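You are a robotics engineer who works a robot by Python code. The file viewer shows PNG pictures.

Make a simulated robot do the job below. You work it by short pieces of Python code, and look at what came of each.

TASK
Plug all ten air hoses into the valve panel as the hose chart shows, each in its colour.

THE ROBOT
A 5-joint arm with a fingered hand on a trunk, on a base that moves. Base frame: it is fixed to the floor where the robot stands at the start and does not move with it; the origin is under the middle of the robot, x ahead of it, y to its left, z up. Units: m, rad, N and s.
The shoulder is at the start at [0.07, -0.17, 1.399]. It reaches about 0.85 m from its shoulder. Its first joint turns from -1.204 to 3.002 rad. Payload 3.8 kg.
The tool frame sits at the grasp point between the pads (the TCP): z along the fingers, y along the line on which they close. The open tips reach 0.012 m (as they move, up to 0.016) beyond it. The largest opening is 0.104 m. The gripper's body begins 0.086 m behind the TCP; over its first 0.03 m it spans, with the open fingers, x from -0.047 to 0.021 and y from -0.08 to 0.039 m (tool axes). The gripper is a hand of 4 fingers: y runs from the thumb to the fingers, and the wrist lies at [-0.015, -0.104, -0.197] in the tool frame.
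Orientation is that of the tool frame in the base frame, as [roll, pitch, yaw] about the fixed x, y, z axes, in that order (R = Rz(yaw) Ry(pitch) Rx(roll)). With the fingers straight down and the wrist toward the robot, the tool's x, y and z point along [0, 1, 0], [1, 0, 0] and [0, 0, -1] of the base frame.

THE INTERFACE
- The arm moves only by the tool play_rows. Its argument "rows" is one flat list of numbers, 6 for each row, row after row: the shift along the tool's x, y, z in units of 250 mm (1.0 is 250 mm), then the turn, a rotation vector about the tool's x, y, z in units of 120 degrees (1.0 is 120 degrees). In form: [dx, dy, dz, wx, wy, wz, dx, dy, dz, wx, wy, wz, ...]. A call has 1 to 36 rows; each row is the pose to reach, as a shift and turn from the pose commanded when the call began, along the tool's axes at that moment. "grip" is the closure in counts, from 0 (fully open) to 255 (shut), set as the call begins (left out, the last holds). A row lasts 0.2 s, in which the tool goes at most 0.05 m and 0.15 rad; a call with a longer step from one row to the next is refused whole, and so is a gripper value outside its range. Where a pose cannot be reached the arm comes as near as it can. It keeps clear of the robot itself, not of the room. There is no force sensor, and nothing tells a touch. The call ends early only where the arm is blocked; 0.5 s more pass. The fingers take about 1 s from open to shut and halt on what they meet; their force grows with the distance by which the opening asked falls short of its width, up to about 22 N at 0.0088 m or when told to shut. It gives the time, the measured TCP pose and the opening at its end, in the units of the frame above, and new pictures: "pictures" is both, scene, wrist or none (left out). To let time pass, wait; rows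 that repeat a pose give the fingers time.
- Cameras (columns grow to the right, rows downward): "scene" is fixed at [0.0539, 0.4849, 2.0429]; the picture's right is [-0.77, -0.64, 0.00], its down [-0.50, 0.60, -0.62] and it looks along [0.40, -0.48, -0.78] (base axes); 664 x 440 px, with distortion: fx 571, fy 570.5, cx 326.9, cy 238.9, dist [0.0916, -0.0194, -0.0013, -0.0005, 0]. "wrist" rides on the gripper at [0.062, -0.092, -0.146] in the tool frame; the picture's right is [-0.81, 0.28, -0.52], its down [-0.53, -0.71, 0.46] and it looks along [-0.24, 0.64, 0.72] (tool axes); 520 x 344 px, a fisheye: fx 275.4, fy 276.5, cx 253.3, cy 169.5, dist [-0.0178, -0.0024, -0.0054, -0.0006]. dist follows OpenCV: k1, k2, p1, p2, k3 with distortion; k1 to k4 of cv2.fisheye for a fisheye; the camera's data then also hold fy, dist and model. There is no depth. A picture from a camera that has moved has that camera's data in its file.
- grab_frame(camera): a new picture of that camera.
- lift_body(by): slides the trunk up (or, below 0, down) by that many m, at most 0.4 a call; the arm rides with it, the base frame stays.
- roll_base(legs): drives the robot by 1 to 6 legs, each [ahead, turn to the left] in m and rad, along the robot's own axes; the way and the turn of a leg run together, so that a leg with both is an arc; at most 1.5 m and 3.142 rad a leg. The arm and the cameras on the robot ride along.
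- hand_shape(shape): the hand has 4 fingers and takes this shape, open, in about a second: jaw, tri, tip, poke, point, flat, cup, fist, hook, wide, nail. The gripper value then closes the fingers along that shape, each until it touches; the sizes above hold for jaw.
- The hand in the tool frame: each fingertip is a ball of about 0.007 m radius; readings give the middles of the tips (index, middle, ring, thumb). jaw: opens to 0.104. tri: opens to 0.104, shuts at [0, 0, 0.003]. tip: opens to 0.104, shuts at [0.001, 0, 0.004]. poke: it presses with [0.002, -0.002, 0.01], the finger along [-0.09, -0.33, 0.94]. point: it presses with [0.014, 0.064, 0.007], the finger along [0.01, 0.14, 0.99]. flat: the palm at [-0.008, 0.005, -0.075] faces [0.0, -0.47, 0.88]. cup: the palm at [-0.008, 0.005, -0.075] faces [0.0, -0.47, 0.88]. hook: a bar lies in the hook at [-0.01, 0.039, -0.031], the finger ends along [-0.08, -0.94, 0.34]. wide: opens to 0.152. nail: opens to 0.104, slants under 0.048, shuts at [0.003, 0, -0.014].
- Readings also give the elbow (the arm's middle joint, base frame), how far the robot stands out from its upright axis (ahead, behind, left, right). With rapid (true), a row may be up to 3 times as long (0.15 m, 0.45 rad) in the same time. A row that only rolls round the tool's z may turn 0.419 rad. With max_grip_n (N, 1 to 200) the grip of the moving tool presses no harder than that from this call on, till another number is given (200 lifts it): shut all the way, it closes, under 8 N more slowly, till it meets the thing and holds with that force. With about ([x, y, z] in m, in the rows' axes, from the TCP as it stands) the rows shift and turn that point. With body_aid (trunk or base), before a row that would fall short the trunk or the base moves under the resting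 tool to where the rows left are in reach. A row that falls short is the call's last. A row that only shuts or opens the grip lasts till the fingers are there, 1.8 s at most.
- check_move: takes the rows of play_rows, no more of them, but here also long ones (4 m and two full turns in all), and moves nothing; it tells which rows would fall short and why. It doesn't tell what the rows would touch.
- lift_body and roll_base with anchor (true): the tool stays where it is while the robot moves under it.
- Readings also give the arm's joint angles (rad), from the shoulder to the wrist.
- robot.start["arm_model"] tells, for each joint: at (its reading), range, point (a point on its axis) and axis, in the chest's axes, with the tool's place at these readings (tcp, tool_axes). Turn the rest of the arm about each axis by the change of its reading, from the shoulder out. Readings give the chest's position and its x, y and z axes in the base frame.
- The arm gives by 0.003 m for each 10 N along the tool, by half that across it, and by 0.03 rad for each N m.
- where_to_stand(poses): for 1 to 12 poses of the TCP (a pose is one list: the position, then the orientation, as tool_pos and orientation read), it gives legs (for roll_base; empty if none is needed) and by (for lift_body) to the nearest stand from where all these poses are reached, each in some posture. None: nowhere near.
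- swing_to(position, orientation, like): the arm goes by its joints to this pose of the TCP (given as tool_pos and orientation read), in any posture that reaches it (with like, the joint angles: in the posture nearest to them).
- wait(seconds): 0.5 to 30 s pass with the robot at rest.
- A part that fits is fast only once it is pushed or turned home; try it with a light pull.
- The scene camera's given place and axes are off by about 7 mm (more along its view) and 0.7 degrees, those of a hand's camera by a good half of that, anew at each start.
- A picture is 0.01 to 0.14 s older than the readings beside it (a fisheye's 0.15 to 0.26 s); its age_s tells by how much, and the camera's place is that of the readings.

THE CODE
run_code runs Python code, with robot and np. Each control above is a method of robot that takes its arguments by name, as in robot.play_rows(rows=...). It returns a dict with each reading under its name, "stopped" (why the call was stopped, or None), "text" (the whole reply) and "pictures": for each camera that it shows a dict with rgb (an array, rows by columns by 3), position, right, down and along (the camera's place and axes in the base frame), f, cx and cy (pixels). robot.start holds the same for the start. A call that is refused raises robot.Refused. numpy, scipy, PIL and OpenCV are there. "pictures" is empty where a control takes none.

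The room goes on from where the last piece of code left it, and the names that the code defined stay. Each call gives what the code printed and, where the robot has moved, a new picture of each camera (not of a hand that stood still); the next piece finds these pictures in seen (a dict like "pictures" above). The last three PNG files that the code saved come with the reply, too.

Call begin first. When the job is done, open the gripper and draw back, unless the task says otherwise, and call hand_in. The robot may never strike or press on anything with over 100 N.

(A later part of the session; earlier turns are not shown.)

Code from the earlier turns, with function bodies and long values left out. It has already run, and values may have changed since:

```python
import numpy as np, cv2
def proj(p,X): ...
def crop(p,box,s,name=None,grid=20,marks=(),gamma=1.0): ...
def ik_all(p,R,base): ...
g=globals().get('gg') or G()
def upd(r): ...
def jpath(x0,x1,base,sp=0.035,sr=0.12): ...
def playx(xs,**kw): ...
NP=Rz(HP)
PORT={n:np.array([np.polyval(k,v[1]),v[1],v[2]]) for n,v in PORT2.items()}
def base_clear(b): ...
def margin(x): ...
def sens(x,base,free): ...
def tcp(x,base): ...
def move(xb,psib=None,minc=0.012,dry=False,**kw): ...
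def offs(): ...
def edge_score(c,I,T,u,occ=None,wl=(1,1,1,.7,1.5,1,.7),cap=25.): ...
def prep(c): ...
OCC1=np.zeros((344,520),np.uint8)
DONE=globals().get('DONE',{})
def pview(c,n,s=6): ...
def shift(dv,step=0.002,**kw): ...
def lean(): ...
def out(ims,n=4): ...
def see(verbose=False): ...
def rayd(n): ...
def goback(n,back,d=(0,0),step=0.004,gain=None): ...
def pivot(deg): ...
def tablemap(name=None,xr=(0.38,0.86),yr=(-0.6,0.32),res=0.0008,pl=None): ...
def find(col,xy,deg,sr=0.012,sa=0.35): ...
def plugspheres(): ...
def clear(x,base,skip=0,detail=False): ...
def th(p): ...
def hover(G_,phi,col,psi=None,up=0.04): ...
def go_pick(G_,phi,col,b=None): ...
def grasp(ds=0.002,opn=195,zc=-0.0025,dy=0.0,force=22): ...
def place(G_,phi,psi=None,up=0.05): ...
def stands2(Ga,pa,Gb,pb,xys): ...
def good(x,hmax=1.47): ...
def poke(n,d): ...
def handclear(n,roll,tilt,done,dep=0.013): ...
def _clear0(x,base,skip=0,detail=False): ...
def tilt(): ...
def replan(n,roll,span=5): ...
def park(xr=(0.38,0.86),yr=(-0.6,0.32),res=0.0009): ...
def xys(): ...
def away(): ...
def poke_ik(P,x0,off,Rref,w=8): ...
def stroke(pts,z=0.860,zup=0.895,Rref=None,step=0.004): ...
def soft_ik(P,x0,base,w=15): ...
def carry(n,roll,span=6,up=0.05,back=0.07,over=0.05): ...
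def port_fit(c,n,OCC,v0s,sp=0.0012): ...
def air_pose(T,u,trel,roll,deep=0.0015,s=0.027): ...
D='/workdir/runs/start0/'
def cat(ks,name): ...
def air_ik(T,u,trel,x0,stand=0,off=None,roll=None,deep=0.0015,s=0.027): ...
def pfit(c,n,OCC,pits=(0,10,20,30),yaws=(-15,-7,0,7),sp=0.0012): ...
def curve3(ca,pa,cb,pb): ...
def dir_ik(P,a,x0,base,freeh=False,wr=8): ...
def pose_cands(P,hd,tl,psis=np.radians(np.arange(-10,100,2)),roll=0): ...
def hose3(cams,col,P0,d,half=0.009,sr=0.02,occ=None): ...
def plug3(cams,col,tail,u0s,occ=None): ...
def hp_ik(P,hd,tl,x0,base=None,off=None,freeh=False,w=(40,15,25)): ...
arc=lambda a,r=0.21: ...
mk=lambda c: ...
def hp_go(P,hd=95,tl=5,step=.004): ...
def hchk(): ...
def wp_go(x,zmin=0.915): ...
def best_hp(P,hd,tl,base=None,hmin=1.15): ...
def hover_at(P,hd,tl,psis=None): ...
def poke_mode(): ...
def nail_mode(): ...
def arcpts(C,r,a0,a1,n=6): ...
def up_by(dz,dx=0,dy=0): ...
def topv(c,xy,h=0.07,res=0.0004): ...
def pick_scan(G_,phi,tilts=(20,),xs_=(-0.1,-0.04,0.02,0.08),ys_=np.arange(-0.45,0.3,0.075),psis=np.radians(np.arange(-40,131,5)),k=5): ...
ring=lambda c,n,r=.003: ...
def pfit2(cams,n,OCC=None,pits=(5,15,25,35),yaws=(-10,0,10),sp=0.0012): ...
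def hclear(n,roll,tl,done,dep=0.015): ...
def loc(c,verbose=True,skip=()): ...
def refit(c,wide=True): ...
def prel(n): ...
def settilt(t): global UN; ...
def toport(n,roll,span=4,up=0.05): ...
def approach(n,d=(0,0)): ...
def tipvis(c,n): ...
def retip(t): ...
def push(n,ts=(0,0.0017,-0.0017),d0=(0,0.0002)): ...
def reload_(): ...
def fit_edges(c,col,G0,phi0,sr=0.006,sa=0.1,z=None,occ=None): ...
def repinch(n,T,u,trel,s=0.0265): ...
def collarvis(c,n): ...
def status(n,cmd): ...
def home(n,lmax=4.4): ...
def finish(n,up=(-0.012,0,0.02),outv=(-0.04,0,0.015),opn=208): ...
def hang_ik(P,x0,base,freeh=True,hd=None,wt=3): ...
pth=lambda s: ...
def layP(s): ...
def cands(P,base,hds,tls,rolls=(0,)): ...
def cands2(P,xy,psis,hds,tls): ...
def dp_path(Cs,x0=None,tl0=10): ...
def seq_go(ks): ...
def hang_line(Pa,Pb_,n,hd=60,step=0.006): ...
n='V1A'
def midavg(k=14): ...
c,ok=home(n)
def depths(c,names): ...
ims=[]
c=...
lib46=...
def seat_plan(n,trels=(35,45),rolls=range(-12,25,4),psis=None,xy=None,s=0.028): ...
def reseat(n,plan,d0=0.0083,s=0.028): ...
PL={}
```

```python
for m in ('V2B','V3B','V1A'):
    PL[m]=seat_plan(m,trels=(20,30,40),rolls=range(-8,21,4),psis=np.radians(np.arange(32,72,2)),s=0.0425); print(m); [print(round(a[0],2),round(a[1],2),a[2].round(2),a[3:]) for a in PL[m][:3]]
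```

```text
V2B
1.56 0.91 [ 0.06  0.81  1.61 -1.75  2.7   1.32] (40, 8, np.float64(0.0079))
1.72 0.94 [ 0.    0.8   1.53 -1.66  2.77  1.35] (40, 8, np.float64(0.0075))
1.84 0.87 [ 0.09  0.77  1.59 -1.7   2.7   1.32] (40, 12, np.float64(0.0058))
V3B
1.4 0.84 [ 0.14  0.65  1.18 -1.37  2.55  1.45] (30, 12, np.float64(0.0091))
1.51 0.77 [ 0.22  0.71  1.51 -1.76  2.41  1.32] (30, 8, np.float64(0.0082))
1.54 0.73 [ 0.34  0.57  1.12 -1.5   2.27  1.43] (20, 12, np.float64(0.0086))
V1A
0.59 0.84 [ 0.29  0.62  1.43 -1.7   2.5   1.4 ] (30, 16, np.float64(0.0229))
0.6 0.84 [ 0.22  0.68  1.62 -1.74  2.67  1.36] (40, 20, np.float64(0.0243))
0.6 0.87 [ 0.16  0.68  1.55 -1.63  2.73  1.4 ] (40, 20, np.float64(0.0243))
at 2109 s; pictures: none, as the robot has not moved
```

View /workdir/runs/start0/a1.txt

```text
     1	#### 
     2	
     3	import numpy as np, cv2
     4	from PIL import Image, ImageDraw
     5	from scipy.spatial.transform import Rotation as Ro
     6	from scipy.optimize import least_squares
     7	np.set_printoptions(precision=4,suppress=True,linewidth=160)
     8	def Kof(p): return np.array([[p['f'],0,p['cx']],[0,p['fy'],p['cy']],[0,0,1.]])
     9	def Rof(p):
    10	    M=np.array([p['right'],p['down'],p['along']]).T
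    11	    u,s,vt=np.linalg.svd(M); return u@vt
    12	def rayc(p,uv):
    13	    uv=np.array(uv,float).reshape(-1,1,2)
    14	    if p['model']=='fisheye':
    15	        xd=(uv[:,0,0]-p['cx'])/p['f']; yd=(uv[:,0,1]-p['cy'])/p['fy']
    16	        td=np.hypot(xd,yd)+1e-12; t=td.copy(); k=p['dist']
    17	        for i in range(12):
    18	            t=td/(1+k[0]*t**2+k[1]*t**4+k[2]*t**6+k[3]*t**8)
    19	        d=np.c_[np.sin(t)*xd/td,np.sin(t)*yd/td,np.cos(t)]
    20	    else:
    21	        n=cv2.undistortPoints(uv,Kof(p),np.array(p['dist'])).reshape(-1,2)
    22	        d=np.c_[n,np.ones(len(n))]; d/=np.linalg.norm(d,axis=1)[:,None]
    23	    return d
    24	def ray(p,uv):
    25	    d=rayc(p,uv)@Rof(p).T
    26	    return d[0] if np.ndim(uv)==1 else d
    27	def projc(p,c):
    28	    k=p['dist']
    29	    if p['model']=='fisheye':
    30	        r=np.hypot(c[:,0],c[:,1])+1e-12; t=np.arctan2(r,c[:,2])
    31	        td=t*(1+k[0]*t**2+k[1]*t**4+k[2]*t**6+k[3]*t**8)
    32	        x=td*c[:,0]/r; y=td*c[:,1]/r
    33	    else:
    34	        a=c[:,0]/c[:,2]; b=c[:,1]/c[:,2]; r2=a*a+b*b
    35	        s=1+k[0]*r2+k[1]*r2*r2+k[4]*r2**3
    36	        x=a*s+2*k[2]*a*b+k[3]*(r2+2*a*a); y=b*s+k[2]*(r2+2*b*b)+2*k[3]*a*b
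    37	    return np.c_[p['f']*x+p['cx'],p['fy']*y+p['cy']]
    38	def proj(p,X):
    39	    X=np.array(X,float); c=(X.reshape(-1,3)-p['position'])@Rof(p)
    40	    o=projc(p,c)
    41	    return o[0] if X.ndim==1 else o
    42	def onplane(p,uv,ax,val):
    43	    d=ray(p,uv); o=np.array(p['position'])
    44	    t=(val-o[ax])/d[...,ax]
    45	    return o+d*np.array(t)[...,None]
    46	def tri(obs):
    47	    A=np.zeros((3,3)); b=np.zeros(3)
    48	    for p,uv in obs:
    49	        d=ray(p,uv); M=np.eye(3)-np.outer(d,d); A+=M; b+=M@p['position']
    50	    X=np.linalg.solve(A,b)
    51	    return X,[np.round(proj(p,X)-np.array(uv),1) for p,uv in obs]
    52	def crop(p,box,s,name=None,grid=20,marks=(),gamma=1.0):
    53	    rgb=p['rgb'] if isinstance(p,dict) else p
    54	    if gamma!=1: rgb=(255*(rgb/255.)**gamma).astype(np.uint8)
    55	    x0,y0,x1,y1=[int(v) for v in box]
    56	    im=Image.fromarray(rgb).crop((x0,y0,x1,y1)).resize((int((x1-x0)*s),int((y1-y0)*s)),Image.BICUBIC)
    57	    d=ImageDraw.Draw(im)
    58	    if grid:
    59	        for x in range(-(-x0//grid)*grid,x1,grid):
    60	            X=(x+.5-x0)*s; d.line([X,0,X,8],fill='yellow'); d.text((X+2,8),str(x),fill='yellow')
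    61	        for y in range(-(-y0//grid)*grid,y1,grid):
    62	            Y=(y+.5-y0)*s; d.line([0,Y,8,Y],fill='yellow'); d.text((10,Y-4),str(y),fill='yellow')
    63	    for m in marks:
    64	        X=(m[0]+.5-x0)*s; Y=(m[1]+.5-y0)*s; c=m[2] if len(m)>2 else 'lime'
    65	        d.line([X-4,Y,X+4,Y],fill=c); d.line([X,Y-4,X,Y+4],fill=c)
    66	    if name: im.save(name)
    67	    return im
    68	
    69	#### 2
    70	
    71	def ortho(p,z,xr,yr,res=0.001,name=None,step=0.05):
    72	    xs=np.arange(xr[1],xr[0],-res); ys=np.arange(yr[1],yr[0],-res)
    73	    X,Y=np.meshgrid(xs,ys,indexing='ij')
    74	    uv=proj(p,np.c_[X.ravel(),Y.ravel(),np.full(X.size,z)]).astype(np.float32).reshape(*X.shape,2)
    75	    im=Image.fromarray(cv2.remap(p['rgb'],uv[...,0],uv[...,1],cv2.INTER_CUBIC))
    76	    d=ImageDraw.Draw(im)
    77	    for x in np.arange(np.ceil(xr[0]/step)*step,xr[1],step):
    78	        v=(xr[1]-x)/res; d.line([0,v,10,v],fill='yellow'); d.text((12,v-5),'%.3f'%x,fill='yellow')
    79	    for y in np.arange(np.ceil(yr[0]/step)*step,yr[1],step):
    80	        u=(yr[1]-y)/res; d.line([u,0,u,10],fill='yellow'); d.text((u-10,12),'%.3f'%y,fill='yellow')
    81	    if name: im.save(name)
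    82	    return im
    83	AM=robot.start['arm_model']
    84	JI=[0,1,3,5,6]
    85	_at=np.array(AM['at']); _pt=np.array(AM['point']); _ax=np.array(AM['axis']); RNG=np.array(AM['range'])
    86	_tcp=np.array(AM['tcp']); _ta=np.array(AM['tool_axes']).T
    87	def fk(q,full=False):
    88	    R=np.eye(3); t=np.zeros(3); pts=[]
    89	    for i in JI:
    90	        a=_ax[i]/np.linalg.norm(_ax[i]); Ri=Ro.from_rotvec(a*(q[i]-_at[i])).as_matrix()
    91	        pts.append(R@_pt[i]+t)
    92	        t=t+R@(_pt[i]-Ri@_pt[i]); R=R@Ri
    93	    if full: return R@_tcp+t,R@_ta,pts
    94	    return R@_tcp+t,R@_ta
    95	def rpy2R(o): return Ro.from_euler('xyz',o).as_matrix()
    96	def R2rpy(R): return Ro.from_matrix(R).as_euler('xyz')
    97	
    98	#### 3
    99	
   100	def Rz(a): return Ro.from_rotvec([0,0,a]).as_matrix()
   101	def Ry(a): return Ro.from_rotvec([0,a,0]).as_matrix()
   102	def Rx(a): return Ro.from_rotvec([a,0,0]).as_matrix()
   103	R0=np.array([[1,0,0],[0,-1,0],[0,0,-1.]])
   104	def Rgrasp(head,tilt,roll=0):
   105	    # plug points along heading (tool +x side); tilt>0: fingers lean toward the plug tip; roll about plug axis
   106	    return Rz(head)@Rx(roll)@Ry(-tilt)@R0
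   107	def q7(x): 
   108	    q=np.zeros(7); q[JI]=x[:5]; return q
   109	LO=RNG[JI,0]; HI=RNG[JI,1]
   110	def fkw(x,base):
   111	    p,R=fk(q7(x)); B=Rz(base[2])
   112	    return B@p+np.array([base[0],base[1],x[5]]),B@R
   113	AX7=_ta.T@(_ax[6]/np.linalg.norm(_ax[6]))
   114	_,_,_P=fk(_at,True)
   115	WT=_ta.T@(_pt[5]-_tcp)
   116	
   117	#### 4
   118	
   119	SH=np.array([0.07,-0.1692,0.0001])
   120	def ik_all(p,R,base):
   121	    """analytic: list of (q5,h) that reach pose exactly with trunk height h free"""
   122	    B=Rz(base[2]); W=B.T@(p+R@WT-np.array([base[0],base[1],0])); Rb=B.T@R; a=Rb@AX7
   123	    hs=np.linspace(0.95,1.49,109); out=[]
   124	    for sg in (1,-1):
   125	        def f(h,full=False):
   126	            d=W[None,:]-SH-np.c_[0*h,0*h,h]
   127	            L=np.linalg.norm(d,axis=1)
   128	            n=np.cross(d,a); n/=np.linalg.norm(n,axis=1)[:,None]+1e-12; n*=sg   # elbow axis
   129	            j=np.cross(n,[0,1,0.]); j/=np.linalg.norm(j,axis=1)[:,None]+1e-12
   130	            return d,L,n,j
   131	        d,L,n,j=f(hs)
   132	        for s2 in (1,-1):
   133	            jj=j*s2; u=np.cross(jj,n)   # at zero: j=+x, n=-y, u=-z
   134	            l1=np.hypot(.0296,.3395); l2=np.hypot(.0297,.2835)
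   135	            c=(l1*l1+L*L-l2*l2)/(2*l1*L); ok=np.abs(c)<1
   136	            ang=np.arctan2((d*jj).sum(1),(d*u).sum(1))-(np.arctan2(.0296,.3395)+np.arccos(np.clip(c,-1,1)))
   137	            for k in range(len(hs)-1):
   138	                if ok[k] and ok[k+1] and ang[k]*ang[k+1]<=0 and abs(ang[k]-ang[k+1])<1:
   139	                    q1=np.arctan2(jj[k,2],jj[k,0]); 
   140	                    q2=np.arctan2(-u[k,1],-n[k,1])
   141	                    q4=np.pi-np.arccos(np.clip((l1*l1+l2*l2-L[k]**2)/(2*l1*l2),-1,1))+np.arctan2(.0296,.3395)+np.arctan2(.0297,.2835)
   142	                    q6=np.arctan2(a@jj[k],a@u[k])-q4; q6=(q6+np.pi)%(2*np.pi)-np.pi
   143	                    x=np.array([q1,q2,q4,q6,0,hs[k]])
   144	                    _,Rr=fk(q7(x)); rv=Ro.from_matrix(Rr.T@Rb).as_rotvec(); x[4]=rv@AX7
   145	                    if np.all(x[:5]>LO) and np.all(x[:5]<HI): out.append(x)
   146	    return out
   147	
   148	#### 5
   149	
   150	LOG=globals().get('LOG',[]); VIEWS=globals().get('VIEWS',[])
   151	class G: pass
   152	g=globals().get('gg') or G(); gg=g
   153	def upd(r):
   154	    g.r=r; g.p=np.array(r['tool_pos']); g.R=rpy2R(r['orientation']); g.q=np.array(r['joint angles'])
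   155	    g.base=np.array(r['robot x, y, heading']); g.chest=np.array(r['chest position']); g.cax=np.array(r['chest axes']).T
   156	    g.x=np.r_[g.q[JI],g.chest[2]]
   157	    LOG.append({k:v for k,v in r.items() if k not in('pictures','text')})
   158	    if r.get('stopped'): print('STOPPED:',r['stopped'])
   159	    return r
   160	def st(): print('p',g.p,'rpy',np.degrees(R2rpy(g.R)).round(1),'x',g.x,'base',g.base,'w',g.r['width'])
   161	def snap(cam='wrist'):
   162	    r=robot.grab_frame(camera=cam); p=r['pictures'][cam]
   163	    p['tp']=g.p.copy(); p['tR']=g.R.copy()
   164	    if cam=='wrist': VIEWS.append(p)
   165	    return p
   166	def tile(ims,n,name):
   167	    w=max(i.width for i in ims); h=max(i.height for i in ims)
   168	    o=Image.new('RGB',(w*n,h*(-(-len(ims)//n))))
   169	    for k,i in enumerate(ims): o.paste(i,((k%n)*w,(k//n)*h))
   170	    o.save(name)
   171	
   172	#### 6
   173	
   174	ZT=globals().get('ZT',0.84); XF=globals().get('XF',0.80)
   175	HS=np.array([[0,0.018,0.004,.007],[0,-0.018,0.004,.007],[0,0.04,-0.04,.014],[-0.03,0.03,-0.04,.012],[0.005,-0.04,-0.04,.015],[-0.012,-0.005,-0.09,.036],[-0.015,-0.05,-0.13,.04],[-0.015,-0.104,-0.197,.05],[0.066,-0.10,-0.155,.025]])
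   176	def spheres(x,base):
   177	    p,R,pts=fk(q7(x),True); B=Rz(base[2]); o=np.array([base[0],base[1],x[5]])
   178	    P=list(HS[:,:3]@R.T+p); rr=list(HS[:,3])
   179	    for t in (0,.33,.66): P.append(pts[2]*(1-t)+pts[3]*t); rr.append(.07 if t==0 else .055)
   180	    P.append((pts[1]+pts[2])/2); rr.append(.07)
   181	    Pb=np.array(P); return Pb@B.T+o,np.array(rr),Pb
   182	def boxd(P,lo,hi):
   183	    d=np.maximum(np.array(lo)-P,P-np.array(hi)); return np.linalg.norm(np.maximum(d,0),axis=1)+np.minimum(d.max(1),0)
   184	def clear(x,base,skip=0):
   185	    P,rr,Pb=spheres(x,base)
   186	    ds=[boxd(P,(0.40,-0.6,0.7),(1,0.34,ZT)),boxd(P,(XF+0.055,-2,0),(2,2,3)),boxd(P,(XF,-0.52,ZT),(1,0.22,1.16)),boxd(P,(0.47,0.34,0),(1,1.5,2.2))]
   187	    d=np.min(ds,0)-rr
   188	    ds=boxd(Pb[:-1],(-.15,-.16,-1.5),(.2,.16,.45))-rr[:-1]
   189	    return min(d[skip:].min(),ds.min())
   190	def solve(res,x0,base,freeh=False,reg=1e-3,hr=(1.0,1.48)):
   191	    x0=np.array(x0,float); n=6 if freeh else 5
   192	    lo=np.r_[LO+.03,hr[0]][:n]; hi=np.r_[HI-.03,hr[1]][:n]
   193	    def f(v):
   194	        x=np.r_[v,x0[n:]]; p,R=fkw(x,base); return np.r_[res(p,R),reg*(v-x0[:n])]
   195	    s=least_squares(f,np.clip(x0[:n],lo+1e-4,hi-1e-4),bounds=(lo,hi),max_nfev=60)
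   196	    return np.r_[s.x,x0[n:]],np.linalg.norm(s.fun[:-n])
   197	def rows_from(poses,p0,Rr0):
   198	    o=[]
   199	    for p,R in poses: o+=list(Rr0.T@(p-p0)/.25)+list(Ro.from_matrix(Rr0.T@R).as_rotvec()/np.radians(120))
   200	    return [float(v) for v in o]
   201	def jpath(x0,x1,base,sp=0.035,sr=0.12):
   202	    T=[fkw(x0+(x1-x0)*t,base) for t in np.linspace(0,1,21)]
   203	    dp=max(np.linalg.norm(T[i+1][0]-T[i][0]) for i in range(20))*20
   204	    dr=max(Ro.from_matrix(T[i][1].T@T[i+1][1]).magnitude() for i in range(20))*20
   205	    n=int(np.ceil(max(dp/sp,dr/sr,1)))
   206	    return [x0+(x1-x0)*t for t in np.linspace(0,1,n+1)[1:]]
   207	def playx(xs,**kw):
   208	    xa=g.x.copy()
   209	    for i in range(0,len(xs),18):
   210	        seg=xs[i:i+18]; p0,Rr0=fkw(xa,g.base)
   211	        rows=rows_from([fkw(x,g.base) for x in seg],p0,Rr0)
   212	        r=upd(robot.play_rows(rows=rows,**kw)); xa=seg[-1]
   213	        if r.get('stopped') or 'short' in r['text']: print(r['text'][:400]); return False
   214	    return True
   215	def goj(x1,minc=0.02,**kw):
   216	    x1=np.array(x1,float).copy(); x1[5]=g.x[5]
   217	    xs=jpath(g.x,x1,g.base); c=min(clear(x,g.base) for x in xs)
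   218	    if c<minc: print('clearance',c); return False
   219	    return playx(xs,**kw)
   220	def camres(cp,look):
   221	    cp=np.array(cp); look=np.array(look)
   222	    def res(p,R):
   223	        c=p+R@g.camp; d=look-c; d/=np.linalg.norm(d)
   224	        a=R@g.camR@np.array([-.3,-.25,.92]); a/=np.linalg.norm(a)
   225	        return np.r_[(c-cp),0.2*(a-d)]
   226	    return res
   227	
   228	#### 7
   229	
   230	MASK=np.zeros((344,520),np.uint8)
   231	cv2.fillPoly(MASK,[np.array([(302,108),(328,98),(400,120),(460,145),(520,125),(520,344),(400,344),(395,305),(345,250),(295,285),(222,268),(222,235),(240,198),(275,145)])],1)
   232	yy,xx=np.mgrid[:344,:520]; MASK[np.hypot(xx-256,yy-171)>280]=1
   233	def camof(p,R):
   234	    c={k:W0[k] for k in('f','fy','cx','cy','dist','model')}; M=R@g.camR
   235	    c.update(position=p+R@g.camp,right=M[:,0],down=M[:,1],along=M[:,2]); return c
   236	def visible(c,X,m=8):
   237	    uv=proj(c,np.atleast_2d(X)); ok=(uv[:,0]>m)&(uv[:,0]<520-m)&(uv[:,1]>m)&(uv[:,1]<344-m)
   238	    u=np.clip(uv.round().astype(int),0,[519,343]); return ok&(MASK[u[:,1],u[:,0]]==0)
   239	def findview(cp,X,x0,base,seeds=6,wt=1):
   240	    X=np.atleast_2d(X); best=None; rng=np.random.default_rng(0)
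   241	    def res(p,R):
   242	        c=p+R@g.camp; d=X.mean(0)-c; d/=np.linalg.norm(d)
   243	        a=R@g.camR@np.array([-.35,-.15,.92]); a/=np.linalg.norm(a)
   244	        return np.r_[(c-cp),0.12*wt*(a-d)]
   245	    for k in range(seeds):
   246	        s=x0.copy()
   247	        if k: s[:5]+=rng.normal(0,.5,5)
   248	        x,e=solve(res,s,base,reg=3e-3)
   249	        if not visible(camof(*fkw(x,base)),X).all(): continue
   250	        if min(clear(v,base) for v in jpath(x0,x,base))<0.02: continue
   251	        e+=0.004*np.abs(x-x0).sum()
   252	        if best is None or e<best[0]: best=(e,x)
   253	    return best
   254	
   255	#### 8
   256	
   257	_A=[_ax[i]/np.linalg.norm(_ax[i]) for i in JI]
   258	_K=[np.array([[0,-a[2],a[1]],[a[2],0,-a[0]],[-a[1],a[0],0]]) for a in _A]; _K2=[k@k for k in _K]; _I=np.eye(3)
   259	_u,_s,_v=np.linalg.svd(_ta); _tao=_u@_v
   260	def fk(q,full=False):
   261	    R=_I; t=np.zeros(3); pts=[]
   262	    for k,i in enumerate(JI):
   263	        a=q[i]-_at[i]; Ri=_I+np.sin(a)*_K[k]+(1-np.cos(a))*_K2[k]
   264	        if full: pts.append(R@_pt[i]+t)
   265	        t=t+R@(_pt[i]-Ri@_pt[i]); R=R@Ri
   266	    if full: return R@_tcp+t,R@_tao,pts
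   267	    return R@_tcp+t,R@_tao
   268	def Rz(a): c,s=np.cos(a),np.sin(a); return np.array([[c,-s,0],[s,c,0],[0,0,1.]])
   269	def Ry(a): c,s=np.cos(a),np.sin(a); return np.array([[c,0,s],[0,1.,0],[-s,0,c]])
   270	def Rx(a): c,s=np.cos(a),np.sin(a); return np.array([[1.,0,0],[0,c,-s],[0,s,c]])
   271	
   272	#### 9
   273	
   274	def bundle(obs,P0,views,sp=0.0007,sr=0.0015,flat=True):
   275	    nm=sorted(P0); vi=sorted({o[0] for o in obs}); nv=len(vi)
   276	    O={i:([nm.index(o[1]) for o in obs if o[0]==i],np.array([o[2] for o in obs if o[0]==i]),np.array([o[3] if len(o)>3 else 1 for o in obs if o[0]==i])) for i in vi}
   277	    def unpack(z):
   278	        cp=CP0+z[:3]; cR=CR0@Ro.from_rotvec(z[3:6]).as_matrix(); return cp,cR,z[6:6+6*nv].reshape(nv,6),z[6+6*nv:].reshape(-1,3)
   279	    def f(z,ret=False):
   280	        cp,cR,D,P=unpack(z); r=[];E={}
   281	        for k,i in enumerate(vi):
   282	            v=views[i]; R=v['tR']@Ro.from_rotvec(D[k,3:]).as_matrix(); p=v['tp']+D[k,:3]
   283	            c=(P[O[i][0]]-(p+R@cp))@(R@cR); e=projc(v,c)-O[i][1]; E[i]=e; r.append((e*O[i][2][:,None]).ravel()/0.3)
   284	        if ret: return E
   285	        r+=[D[:,:3].ravel()/sp,D[:,3:].ravel()/sr,z[:3]/0.005,z[3:6]/0.01]
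   286	        return np.concatenate(r)
   287	    z0=np.r_[np.zeros(6+6*nv),np.array([P0[n] for n in nm]).ravel()]
   288	    s=least_squares(f,z0,loss='soft_l1',f_scale=2.0,x_scale=1e-3)
   289	    cp,cR,D,P=unpack(s.x); cov=np.linalg.inv(s.jac.T@s.jac)
   290	    return cp,cR,dict(zip(vi,D)),dict(zip(nm,P)),f(s.x,True),np.sqrt(np.diag(cov))
   291	def gray(v):
   292	    return v['rgb'].astype(np.float32).mean(2)
   293	def rectif(c,img,X,half=0.008,res=0.00025,N=None):
   294	    s=np.arange(-half,half+1e-9,res); A,B=np.meshgrid(s,s)
   295	    N=np.eye(3) if N is None else N
   296	    pts=X+np.c_[0*A.ravel(),-A.ravel(),-B.ravel()]@N.T
   297	    uv=proj(c,pts).astype(np.float32).reshape(*A.shape,2)
   298	    return cv2.remap(img,uv[...,0],uv[...,1],cv2.INTER_CUBIC)
   299	def refine_port(c,img,X,sr=0.003):
   300	    res=0.00025; n=int(0.0062/res); m=int(sr/res)
   301	    I=rectif(c,img,X,(n+m)*res,res); yy,xx=np.mgrid[-n:n+1,-n:n+1]; rr=np.hypot(xx,yy)
   302	    sc=np.zeros((2*m+1,2*m+1)); W=np.zeros_like(rr)
   303	    Ks=[np.clip(1-np.abs(rr-k)/2,0,1)*(rr<=n) for k in range(6,n+1,2)]; tot=sum(Ks)
   304	    mu=cv2.matchTemplate(I,(tot/tot.sum()).astype(np.float32),cv2.TM_CCORR)
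   305	    for K in Ks: sc+=K.sum()*(cv2.matchTemplate(I,(K/K.sum()).astype(np.float32),cv2.TM_CCORR)-mu)**2
   306	    i,j=np.unravel_index(sc.argmax(),sc.shape)
   307	    if min(i,j)==0 or max(i,j)==2*m: return None
   308	    pk=lambda a,b,c_:0.5*(a-c_)/(a-2*b+c_)
   309	    dz=-(i-m+pk(*sc[i-1:i+2,j]))*res; dy=-(j-m+pk(*sc[i,j-1:j+2]))*res
   310	    return X+np.array([0,dy,dz]),np.sqrt(sc.max()/tot.sum())
   311	
   312	
```

View /workdir/runs/start0/a2.txt

```text
     1	#### 10
     2	
     3	PROF=[(0,0),(-.0008,.0019),(-.0028,.0028),(-.009,.0028),(-.009,.0057),(-.017,.0057),(-.017,.0059),(-.0347,.0059),(-.0347,.0037),(-.0435,.0026)]
     4	def plug_edges(c,T,u,parts='all'):
     5	    """model edge points (3D), with a second point giving the outward normal, and a label"""
     6	    d=T-0.02*u-c['position']; d/=np.linalg.norm(d); w=np.cross(u,d); w/=np.linalg.norm(w); n=np.cross(u,w)
     7	    if n@d>0: n=-n
     8	    P=[];Q=[];L=[]; back=(d@u)>0; e=0.0005
     9	    for lab,s0,s1,r0,r1,k in [(0,-.003,-.0075,.0028,.0028,4),(1,-.0098,-.0165,.0057,.0057,5),(2,-.018,-.034,.0059,.0059,10),(3,-.038,-.043,.0034,.0027,3)]:
    10	        for t in np.linspace(0,1,k):
    11	            for sg in(1,-1):
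    12	                x=T+u*(s0+(s1-s0)*t)+sg*w*(r0+(r1-r0)*t); P.append(x); Q.append(x+sg*w*e); L.append(lab)
    13	    up=u-(u@d)*d; up/=np.linalg.norm(up)
    14	    for a in np.linspace(-1.2,1.2,7):
    15	        m=up*np.cos(a)+w*np.sin(a); x=T-u*.0028+m*.0028; P.append(x); Q.append(x+m*e); L.append(0)
    16	    for lab,s,r,sn in [(4,-.017,.0059,1),(5,-.009,.0057,1 if back else -1),(6,-.0347,.0059,-1 if back else 1)]:
    17	        for a in np.linspace(-1.15,1.15,8):
    18	            if lab!=4 and abs(a)<0.6 and (lab==6 or not back): continue
    19	            x=T+u*s+r*(sn*n*np.cos(a)+w*np.sin(a)); P.append(x); Q.append(x+u*e*(1 if lab!=6 else -1)); L.append(lab)
    20	    return np.array(P),np.array(Q),np.array(L)
    21	def draw_plug(im,c,T,u,box,s,col='lime'):
    22	    P,Q,L=plug_edges(c,T,u); uv=proj(c,P); d=ImageDraw.Draw(im)
    23	    for x,y in uv:
    24	        X=(x+.5-box[0])*s; Y=(y+.5-box[1])*s; d.ellipse([X-1,Y-1,X+1,Y+1],fill=col)
    25	def samp(I,uv):
    26	    from scipy.ndimage import map_coordinates
    27	    return np.stack([map_coordinates(I[...,k],[uv[:,1],uv[:,0]],order=1,mode='nearest') for k in range(I.shape[2])],1)
    28	def colmask(rgb,col):
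    29	    I=rgb.astype(np.float32); r,gr,b=I[...,0],I[...,1],I[...,2]; s=I.sum(2)+15
    30	    if col=='red': return np.clip(((r-(gr+b)/2)/s+.05)/.35,0,1)
    31	    if col=='blue': return np.clip(((b-r)/s-.09)/.25,0,1)
    32	    if col=='yellow': return np.clip((((r+gr)/2-b)/s+.05)/.3,0,1)
    33	    if col=='black':
    34	        v=I.mean(2); m=cv2.medianBlur(v.astype(np.uint8),51).astype(np.float32); m=np.maximum(m,np.percentile(v,60)*.8)
    35	        return np.clip((1-v/m-.25)/.45,0,1)*(1-np.clip(((b-r)/s-.1)/.1,0,1))
    36	def render(c,T,u,rays):
    37	    """soft sleeve+tail+hose-stub silhouette for unit rays; collar hides sleeve when seen from the front"""
    38	    o=c['position']-T; ou=o@u; du=rays@u; op=o-ou*u; dp=rays-du[:,None]*u
    39	    a=(dp**2).sum(1); t0=-(dp@op)/a; dist=np.sqrt(np.maximum(op@op-t0*t0*a,0)); s0=ou+t0*du
    40	    px=np.linalg.norm(o)/c['f']*0.55; sg=lambda x:1/(1+np.exp(-np.clip(x/px*1.8,-30,30)))
    41	    sa=np.sqrt(a.mean())
    42	    def cyl(r,sA,sB,capA):
    43	        h=np.sqrt(np.maximum(r*r-dist**2,0)/a)*du; sin_=s0-h; sout=s0+h
    44	        hi=np.maximum(sin_,sout); lo=np.minimum(sin_,sout)
    45	        front=sg((sA-(lo if capA else sin_))*sa)
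    46	        return sg(r-dist)*front*sg((hi-sB)*sa)
    47	    m=cyl(.0059,-.017,-.0347,False)
    48	    m=np.maximum(m,cyl(.0032,-.035,-.0435,True)); m=np.maximum(m,cyl(.002,-.043,-.05,True))
    49	    return m,dist,s0
    50	def fit_table(c,col,G0,phi0,sr=0.008,sa=0.3,z=None,occ=None):
    51	    """G = sleeve middle (26 mm behind the tip)"""
    52	    from scipy.optimize import minimize
    53	    z=ZA if z is None else z
    54	    M=colmask(c['rgb'],col); G0=np.array([G0[0],G0[1],z]); uv0=proj(c,G0); rad=int((0.028+sr)*c['f']/np.linalg.norm(G0-c['position'])*1.2)+2
    55	    H,W=M.shape; ys,xs=np.mgrid[max(0,int(uv0[1])-rad):min(H,int(uv0[1])+rad),max(0,int(uv0[0])-rad):min(W,int(uv0[0])+rad)]
    56	    ok=np.ones(xs.shape,bool) if occ is None else occ[ys,xs]==0
    57	    xs=xs[ok]; ys=ys[ok]; rays=ray(c,np.c_[xs,ys]); m=M[ys,xs]
    58	    def cost(v):
    59	        u=np.array([np.cos(v[2]),np.sin(v[2]),0]); T=np.array([v[0],v[1],z])+u*.026
    60	        r,_,_=render(c,T,u,rays); return -(r*(m-0.45)).sum()
    61	    k=max(1,int(round(sr/0.003))); st_=[(G0[0]+i*sr/k,G0[1]+j*sr/k,phi0+a) for i in range(-k,k+1) for j in range(-k,k+1) for a in np.linspace(-sa,sa,2*int(np.ceil(sa/.3))+1)]
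    62	    v=np.array(min(st_,key=cost)); sc=np.array([.002,.002,.1])
    63	    s=minimize(lambda q:cost(v+q*sc),np.zeros(3),method='Nelder-Mead',options=dict(initial_simplex=np.r_[np.zeros((1,3)),np.eye(3)],xatol=.01,fatol=.01))
    64	    v=v+s.x*sc; return np.array([v[0],v[1],z]),v[2]
    65	def uof(phi): return np.array([np.cos(phi),np.sin(phi),0])
    66	def show_plug(c,T,u,half=32,s=8,gamma=0.8,extra=()):
    67	    uv=proj(c,T-0.02*u); box=(int(uv[0])-half,int(uv[1])-half,int(uv[0])+half,int(uv[1])+half)
    68	    im=crop(c,box,s,grid=10,gamma=gamma,marks=extra); draw_plug(im,c,T,u,box,s); return im
    69	
    70	#### 11
    71	
    72	GT=np.array([0.0007,0,0.0035])
    73	OBST=np.array([[.445,-.537],[.46,.28],[.50,.36],[.50,.5],[.50,.7],[.45,-.75]])
    74	def base_clear(b):
    75	    P=(OBST-np.array(b[:2]))@Rz(b[2])[:2,:2]
    76	    return (boxd(P,(-.272,-.309),(.30,.309))-0.03).min()
    77	def pick_pose(G_,phi,tilt,dz=0.001,roll=0):
    78	    R=Rgrasp(phi,tilt,roll); return np.array([G_[0],G_[1],ZA+dz])-R@GT,R
    79	def ins_pose(n,roll,tilt=np.radians(30),back=0):
    80	    R=Rgrasp(HP,tilt,roll); return PORT[n]-NP[:,0]*(0.017+back)-R@GT,R
    81	def margin(x): return min((x[:5]-LO).min(),(HI-x[:5]).min())
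    82	def jac(x,base):
    83	    p,R=fkw(x,base); J=np.zeros((6,6))
    84	    for i in range(6):
    85	        y=x.copy(); y[i]+=1e-4; p2,R2=fkw(y,base); M=R2@R.T
    86	        J[:3,i]=(p2-p)/1e-4; J[3:,i]=np.array([M[2,1]-M[1,2],M[0,2]-M[2,0],M[1,0]-M[0,1]])/2e-4
    87	    return J
    88	def sens(x,base,free):
    89	    """at fixed trunk: joint motion and turn about the free axis per metre of TCP shift"""
    90	    J=jac(x,base); A=np.c_[J[:,:5],-np.r_[0,0,0,free]]
    91	    try: S=np.linalg.solve(A,np.r_[np.eye(3),np.zeros((3,3))])
    92	    except: return 1e9,1e9
    93	    return np.linalg.norm(S[:5],2),np.linalg.norm(S[5])
    94	def good(x,hmax=1.47): return margin(x)>0.08 and 1.12<x[5]<hmax and x[2]>0.45 and abs(x[1])>0.2
    95	def best_pick(G_,phi,base,tilts=(30,26,34)):
    96	    o=[]
    97	    for t in tilts:
    98	        p,R=pick_pose(G_,phi,np.radians(t))
    99	        for x in ik_all(p,R,base):
   100	            if good(x,1.45) and clear(x,base,4)>0.008:
   101	                sj,sf=sens(x,base,R[:,1]); o.append((abs(t-30)*.15+sj*.05+sf*.1+max(0,.25-margin(x))*5,x,t))
   102	        if o: break
   103	    return min(o,key=lambda a:a[0]) if o else None
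   104	def best_ins(n,base,rolls,pref=None):
   105	    o=[]; pref=np.mean(rolls) if pref is None else pref
   106	    for r in rolls:
   107	        p,R=ins_pose(n,np.radians(r))
   108	        for x in ik_all(p,R,base):
   109	            if good(x) and clear(x,base,2)>-0.002:
   110	                sj,sf=sens(x,base,NP[:,0]); o.append((abs(r-pref)*.03+sj*.05+sf*.1+max(0,.25-margin(x))*5,x,r))
   111	    return min(o,key=lambda a:a[0]) if o else None
   112	BG=[(x,y,np.radians(a)) for x in (-0.1,-0.04,0.02,0.08,0.14) for y in np.arange(-0.5,0.45,0.06) for a in range(-10,131,5)]
   113	BG=[b for b in BG if base_clear(b)>0.02]
   114	
   115	#### 12
   116	
   117	def posik(P,x0,base,reg=0.03):
   118	    return solve(lambda p,R:p+R@GT-P,x0,base,reg=reg)
   119	def tcp(x,base): p,R=fkw(x,base); return p+R@GT
   120	def pathclear(xs,base,skip=0): return min(clear(x,base,skip) for x in xs)
   121	
   122	#### 13
   123	
   124	import itertools
   125	wrap=lambda a:(a+np.pi)%(2*np.pi)-np.pi
   126	def lift(dh):
   127	    if abs(dh)>0.0015: upd(robot.lift_body(by=float(np.clip(dh,-.4,.4))))
   128	def turn(a):
   129	    if abs(a)>0.004: upd(robot.roll_base(legs=[[0,float(a)]]))
   130	def legs_to(b0,b1):
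   131	    d=np.array(b1[:2])-b0[:2]; L=np.linalg.norm(d)
   132	    if L<0.012: return [[[0,wrap(b1[2]-b0[2])]]]
   133	    o=[]
   134	    for s in(1,-1):
   135	        a=np.arctan2(s*d[1],s*d[0]); o.append([[0,wrap(a-b0[2])],[s*L,0],[0,wrap(b1[2]-a)]])
   136	    return sorted(o,key=lambda l:abs(l[0][1])+abs(l[2][1]))
   137	def sweep(b0,legs):
   138	    b=np.array(b0,float); o=[b.copy()]
   139	    for L,a in legs:
   140	        n=int(max(abs(L)/.03,abs(a)/.06))+1
   141	        for i in range(n): b=b+[L/n*np.cos(b[2]+a/n/2),L/n*np.sin(b[2]+a/n/2),a/n]; o.append(b.copy())
   142	    return o
   143	def tuck(z=1.07,xy=(0.20,-0.36)):
   144	    P=Rz(g.base[2])@np.array([*xy,z])+[g.base[0],g.base[1],0]; best=None
   145	    for s in (g.x,np.r_[-.9,1.5,2.3,-.5,1.5,g.x[5]],np.r_[-.5,1.5,2.2,-.5,1.7,g.x[5]]):
   146	        x,e=posik(P,s,g.base); xs=jpath(g.x,x,g.base)
   147	        if e<0.02 and pathclear(xs,g.base)>0.015 and min(tcp(v,g.base)[2] for v in xs)>min(g.p[2],z)-0.03: best=x; break
   148	    if best is None: raise Exception('no tuck')
   149	    goj(best,0.015)
   150	def travel(b1):
   151	    for legs in legs_to(g.base,b1)[:1]:
   152	        bs=sweep(g.base,legs); cb=min(base_clear(b) for b in bs); ca=min(clear(g.x,b) for b in bs)
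   153	        if cb>0.0 and ca>0.04: break
   154	    else: raise Exception('travel blocked %s %s %s'%(legs,cb,ca))
   155	    legs=[[float(a),float(b)] for a,b in legs if abs(a)+abs(b)>0.004]
   156	    if legs: upd(robot.roll_base(legs=legs))
   157	    if abs(wrap(b1[2]-g.base[2]))>0.012: turn(wrap(b1[2]-g.base[2]))
   158	def plan_move(xa,ba,xb,psib,Pvia=None,zmin=0.90,xmax=0.76):
   159	    """stages of arm / lift / turn from (xa,ba) to (xb,heading psib); TCP kept near a line"""
   160	    bb=np.array([ba[0],ba[1],psib]); Pa=tcp(xa,ba); Pb=tcp(xb,bb)
   161	    K=int(np.ceil(max(abs(psib-ba[2])/0.22,abs(xb[5]-xa[5])/0.09,np.abs(xb-xa)[:5].max()/0.6,1)))
   162	    ops=[]; x=xa.copy(); b=np.array(ba,float); worst=1; dev=0
   163	    for k in range(1,K+1):
   164	        t=k/K; bk=np.array([ba[0],ba[1],ba[2]+(psib-ba[2])*t]); xn=xa+(xb-xa)*t; P=Pa+(Pb-Pa)*t
   165	        if Pvia is not None: P=P+4*t*(1-t)*np.array(Pvia)
   166	        xk=xb.copy() if k==K else posik(P,xn,bk)[0]
   167	        best=None
   168	        for perm in itertools.permutations('alt'):
   169	            y=x.copy(); c=b.copy(); o=[]; S=[]
   170	            for op in perm:
   171	                if op=='a':
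   172	                    y2=np.r_[xk[:5],y[5]]; S+=[(v,c.copy()) for v in jpath(y,y2,c)]; y=y2; o.append(('a',y2.copy()))
   173	                elif op=='l' and abs(xk[5]-y[5])>1e-4: y=y.copy(); y[5]=xk[5]; S.append((y,c.copy())); o.append(('l',xk[5]))
   174	                elif op=='t' and abs(bk[2]-c[2])>1e-4:
   175	                    S.append((y,(c+bk)/2)); c=bk.copy(); S.append((y,c)); o.append(('t',bk[2]))
   176	            T=np.array([tcp(*s) for s in S]); cl=min(clear(*s) for s in S)
   177	            dv=np.linalg.norm(T-(P+tcp(x,b))/2,axis=1).max()
   178	            sc=dv+20*max(0,0.035-cl)+10*max(0,zmin-T[:,2].min())+10*max(0,T[:,0].max()-xmax)
   179	            if best is None or sc<best[0]: best=(sc,o,cl,T)
   180	        ops+=best[1]; worst=min(worst,best[2]); x=xk; b=bk
   181	        dev=np.vstack([dev,best[3]]) if k>1 else best[3]
   182	    return ops,worst,dev
   183	def run_ops(ops,**kw):
   184	    xs=[]; last=g.x.copy()
   185	    def flush():
   186	        nonlocal xs
   187	        if xs and not playx(xs,**kw): raise Exception('arm move failed')
   188	        xs=[]
   189	    for op,v in ops:
   190	        if op=='a':
   191	            a=xs[-1] if xs else g.x; v=np.r_[v[:5],g.x[5]]; xs+=jpath(a,v,g.base,g.sp,g.sr)
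   192	        elif op=='l': flush(); lift(v-g.x[5])
   193	        else: flush(); turn(v-g.base[2])
   194	    flush()
   195	def move(xb,psib=None,minc=0.012,dry=False,**kw):
   196	    psib=g.base[2] if psib is None else psib
   197	    for via in (None,(0,0,0.06),(-0.06,0,0.04),(-0.1,0,0.08)):
   198	        ops,cl,T=plan_move(g.x,g.base,np.array(xb),psib,via,**kw)
   199	        if cl>minc and T[:,2].min()>min(0.89,g.p[2]-.01,T[-1,2]-.005) and T[:,0].max()<max(0.775,g.p[0]+.01,T[-1,0]+.005): break
   200	    else: raise Exception('no path %s %s %s'%(cl,T.min(0),T.max(0)))
   201	    print('move',''.join(o[0] for o in ops),'clear %.3f'%cl,'box',T.min(0).round(2),T.max(0).round(2))
   202	    if not dry: run_ops(ops)
   203	g.sp=0.03; g.sr=0.11
   204	def stands(G_,phi,n,rolls,xys,pref=None,psis=np.radians(np.arange(0,121,4))):
   205	    o=[]
   206	    for xy in xys:
   207	        bs=[(xy[0],xy[1],a) for a in psis]; bs=[b for b in bs if base_clear(b)>0.02]
   208	        pk=[(b,best_pick(G_,phi,b,(30,))) for b in bs]; pk=[a for a in pk if a[1]]
   209	        if not pk: continue
   210	        ii=[(b,best_ins(n,b,rolls,pref)) for b in bs]; ii=[a for a in ii if a[1]]
   211	        c=[(v[0]+w[0]+abs(b2[2]-b[2])*1.2+0.15*np.abs(v[1]-w[1]).sum(),b,b2[2],v,w) for b,v in pk for b2,w in ii]
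   212	        if c: o.append(min(c,key=lambda a:a[0]))
   213	    o.sort(key=lambda a:a[0]); return o
   214	def pstands(o,k=6):
   215	    for a in o[:k]: print(round(a[0],2),np.round(a[1],2),round(a[2],2),a[3][1].round(2),a[4][1].round(2),a[4][2])
   216	
   217	#### 14
   218	
   219	def tuck(z=1.06,xy=(0.24,-0.42)):
   220	    P=Rz(g.base[2])@np.array([*xy,z])+[g.base[0],g.base[1],0]; best=None
   221	    for s in (g.x,np.r_[-.9,1.5,2.3,-.5,1.5,g.x[5]],np.r_[-.5,1.5,2.2,-.5,1.7,g.x[5]]):
   222	        x,e=posik(P,s,g.base); xs=jpath(g.x,x,g.base)
   223	        if e<0.06 and pathclear(xs,g.base)>0.015 and min(tcp(v,g.base)[2] for v in xs)>min(g.p[2],z)-0.04: best=x; break
   224	    if best is None: raise Exception('no tuck')
   225	    goj(best,0.015)
   226	
   227	#### 15
   228	
   229	CN=np.array([0.062,-0.092,-0.146])
   230	def look(wait=True):
   231	    """wrist picture with the best pose estimate (tool reading and camera reading averaged)"""
   232	    if wait: upd(robot.wait(seconds=0.5))
   233	    v=robot.grab_frame(camera='wrist')['pictures']['wrist']
   234	    R2=Rof(v)@CR0.T; R=Ro.from_matrix([g.R,R2]).mean().as_matrix(); p=(g.p+v['position']-R@CN)/2
   235	    g.pe,g.Re=p,R
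   236	    c=camof(p,R); c['rgb']=v['rgb']; c['tp']=p; c['tR']=R; g.c=c; return c
   237	def offs():
   238	    """model-to-true offset at the present posture"""
   239	    pm,Rm=fkw(g.x,g.base); return g.pe-pm,g.Re@Rm.T
   240	def pick_ik(G_,phi,x0,dz=0.001,freeh=True,tilt=np.radians(30),off=None):
   241	    dp,dR=off or (np.zeros(3),np.eye(3)); P=np.array([G_[0],G_[1],ZA+dz])
   242	    def res(p,R):
   243	        p=p+dp; R=dR@R; e=Ro.from_matrix(R@Rgrasp(phi,tilt).T).as_rotvec()@Rz(phi)
   244	        return np.r_[(p+R@GT-P)*1000,e[0]*60,e[1]*8,e[2]*40]
   245	    x,e=solve(res,x0,g.base,freeh,reg=0.05); r=res(*fkw(x,g.base))
   246	    return x,np.r_[r[:3],np.degrees(r[3:]/[60,8,40])]
   247	def hover(G_,phi,up=0.04,psi=None,grip=150):
   248	    b=np.array([g.base[0],g.base[1],g.base[2] if psi is None else psi]); v=best_pick(G_,phi,b)
   249	    if v is None: raise Exception('no pick here')
   250	    x=v[1].copy(); x[5]+=up+0.06; dh=max(0,x[5]-1.485); x[5]-=dh
   251	    upd(robot.play_rows(rows=[0]*6,grip=grip))
   252	    move(x,b[2]); lift(-(0.06-dh)); g.xp=v[1]
   253	
   254	#### 16
   255	
   256	OCC0=np.zeros((344,520),np.uint8)
   257	cv2.fillPoly(OCC0,[np.array([(304,113),(328,98),(400,120),(460,145),(520,125),(520,344),(400,344),(395,305),(345,243),(292,274),(258,299),(228,322),(205,324),(204,303),(215,278),(225,268),(247,250),(257,232),(264,205),(281,184),(278,174),(259,176),(256,160),(282,131)])],1)
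   258	def sidehover(G_,phi,back=0.032,up=0.04):
   259	    P=np.array([G_[0],G_[1],ZA+up])-back*uof(phi)
   260	    def res(p,R):
   261	        e=Ro.from_matrix(R@Rgrasp(phi,np.radians(30)).T).as_rotvec(); return np.r_[(p+R@GT-P)*1000,e*20]
   262	    return solve(res,g.x,g.base,reg=0.5)[0]
   263	
   264	
```

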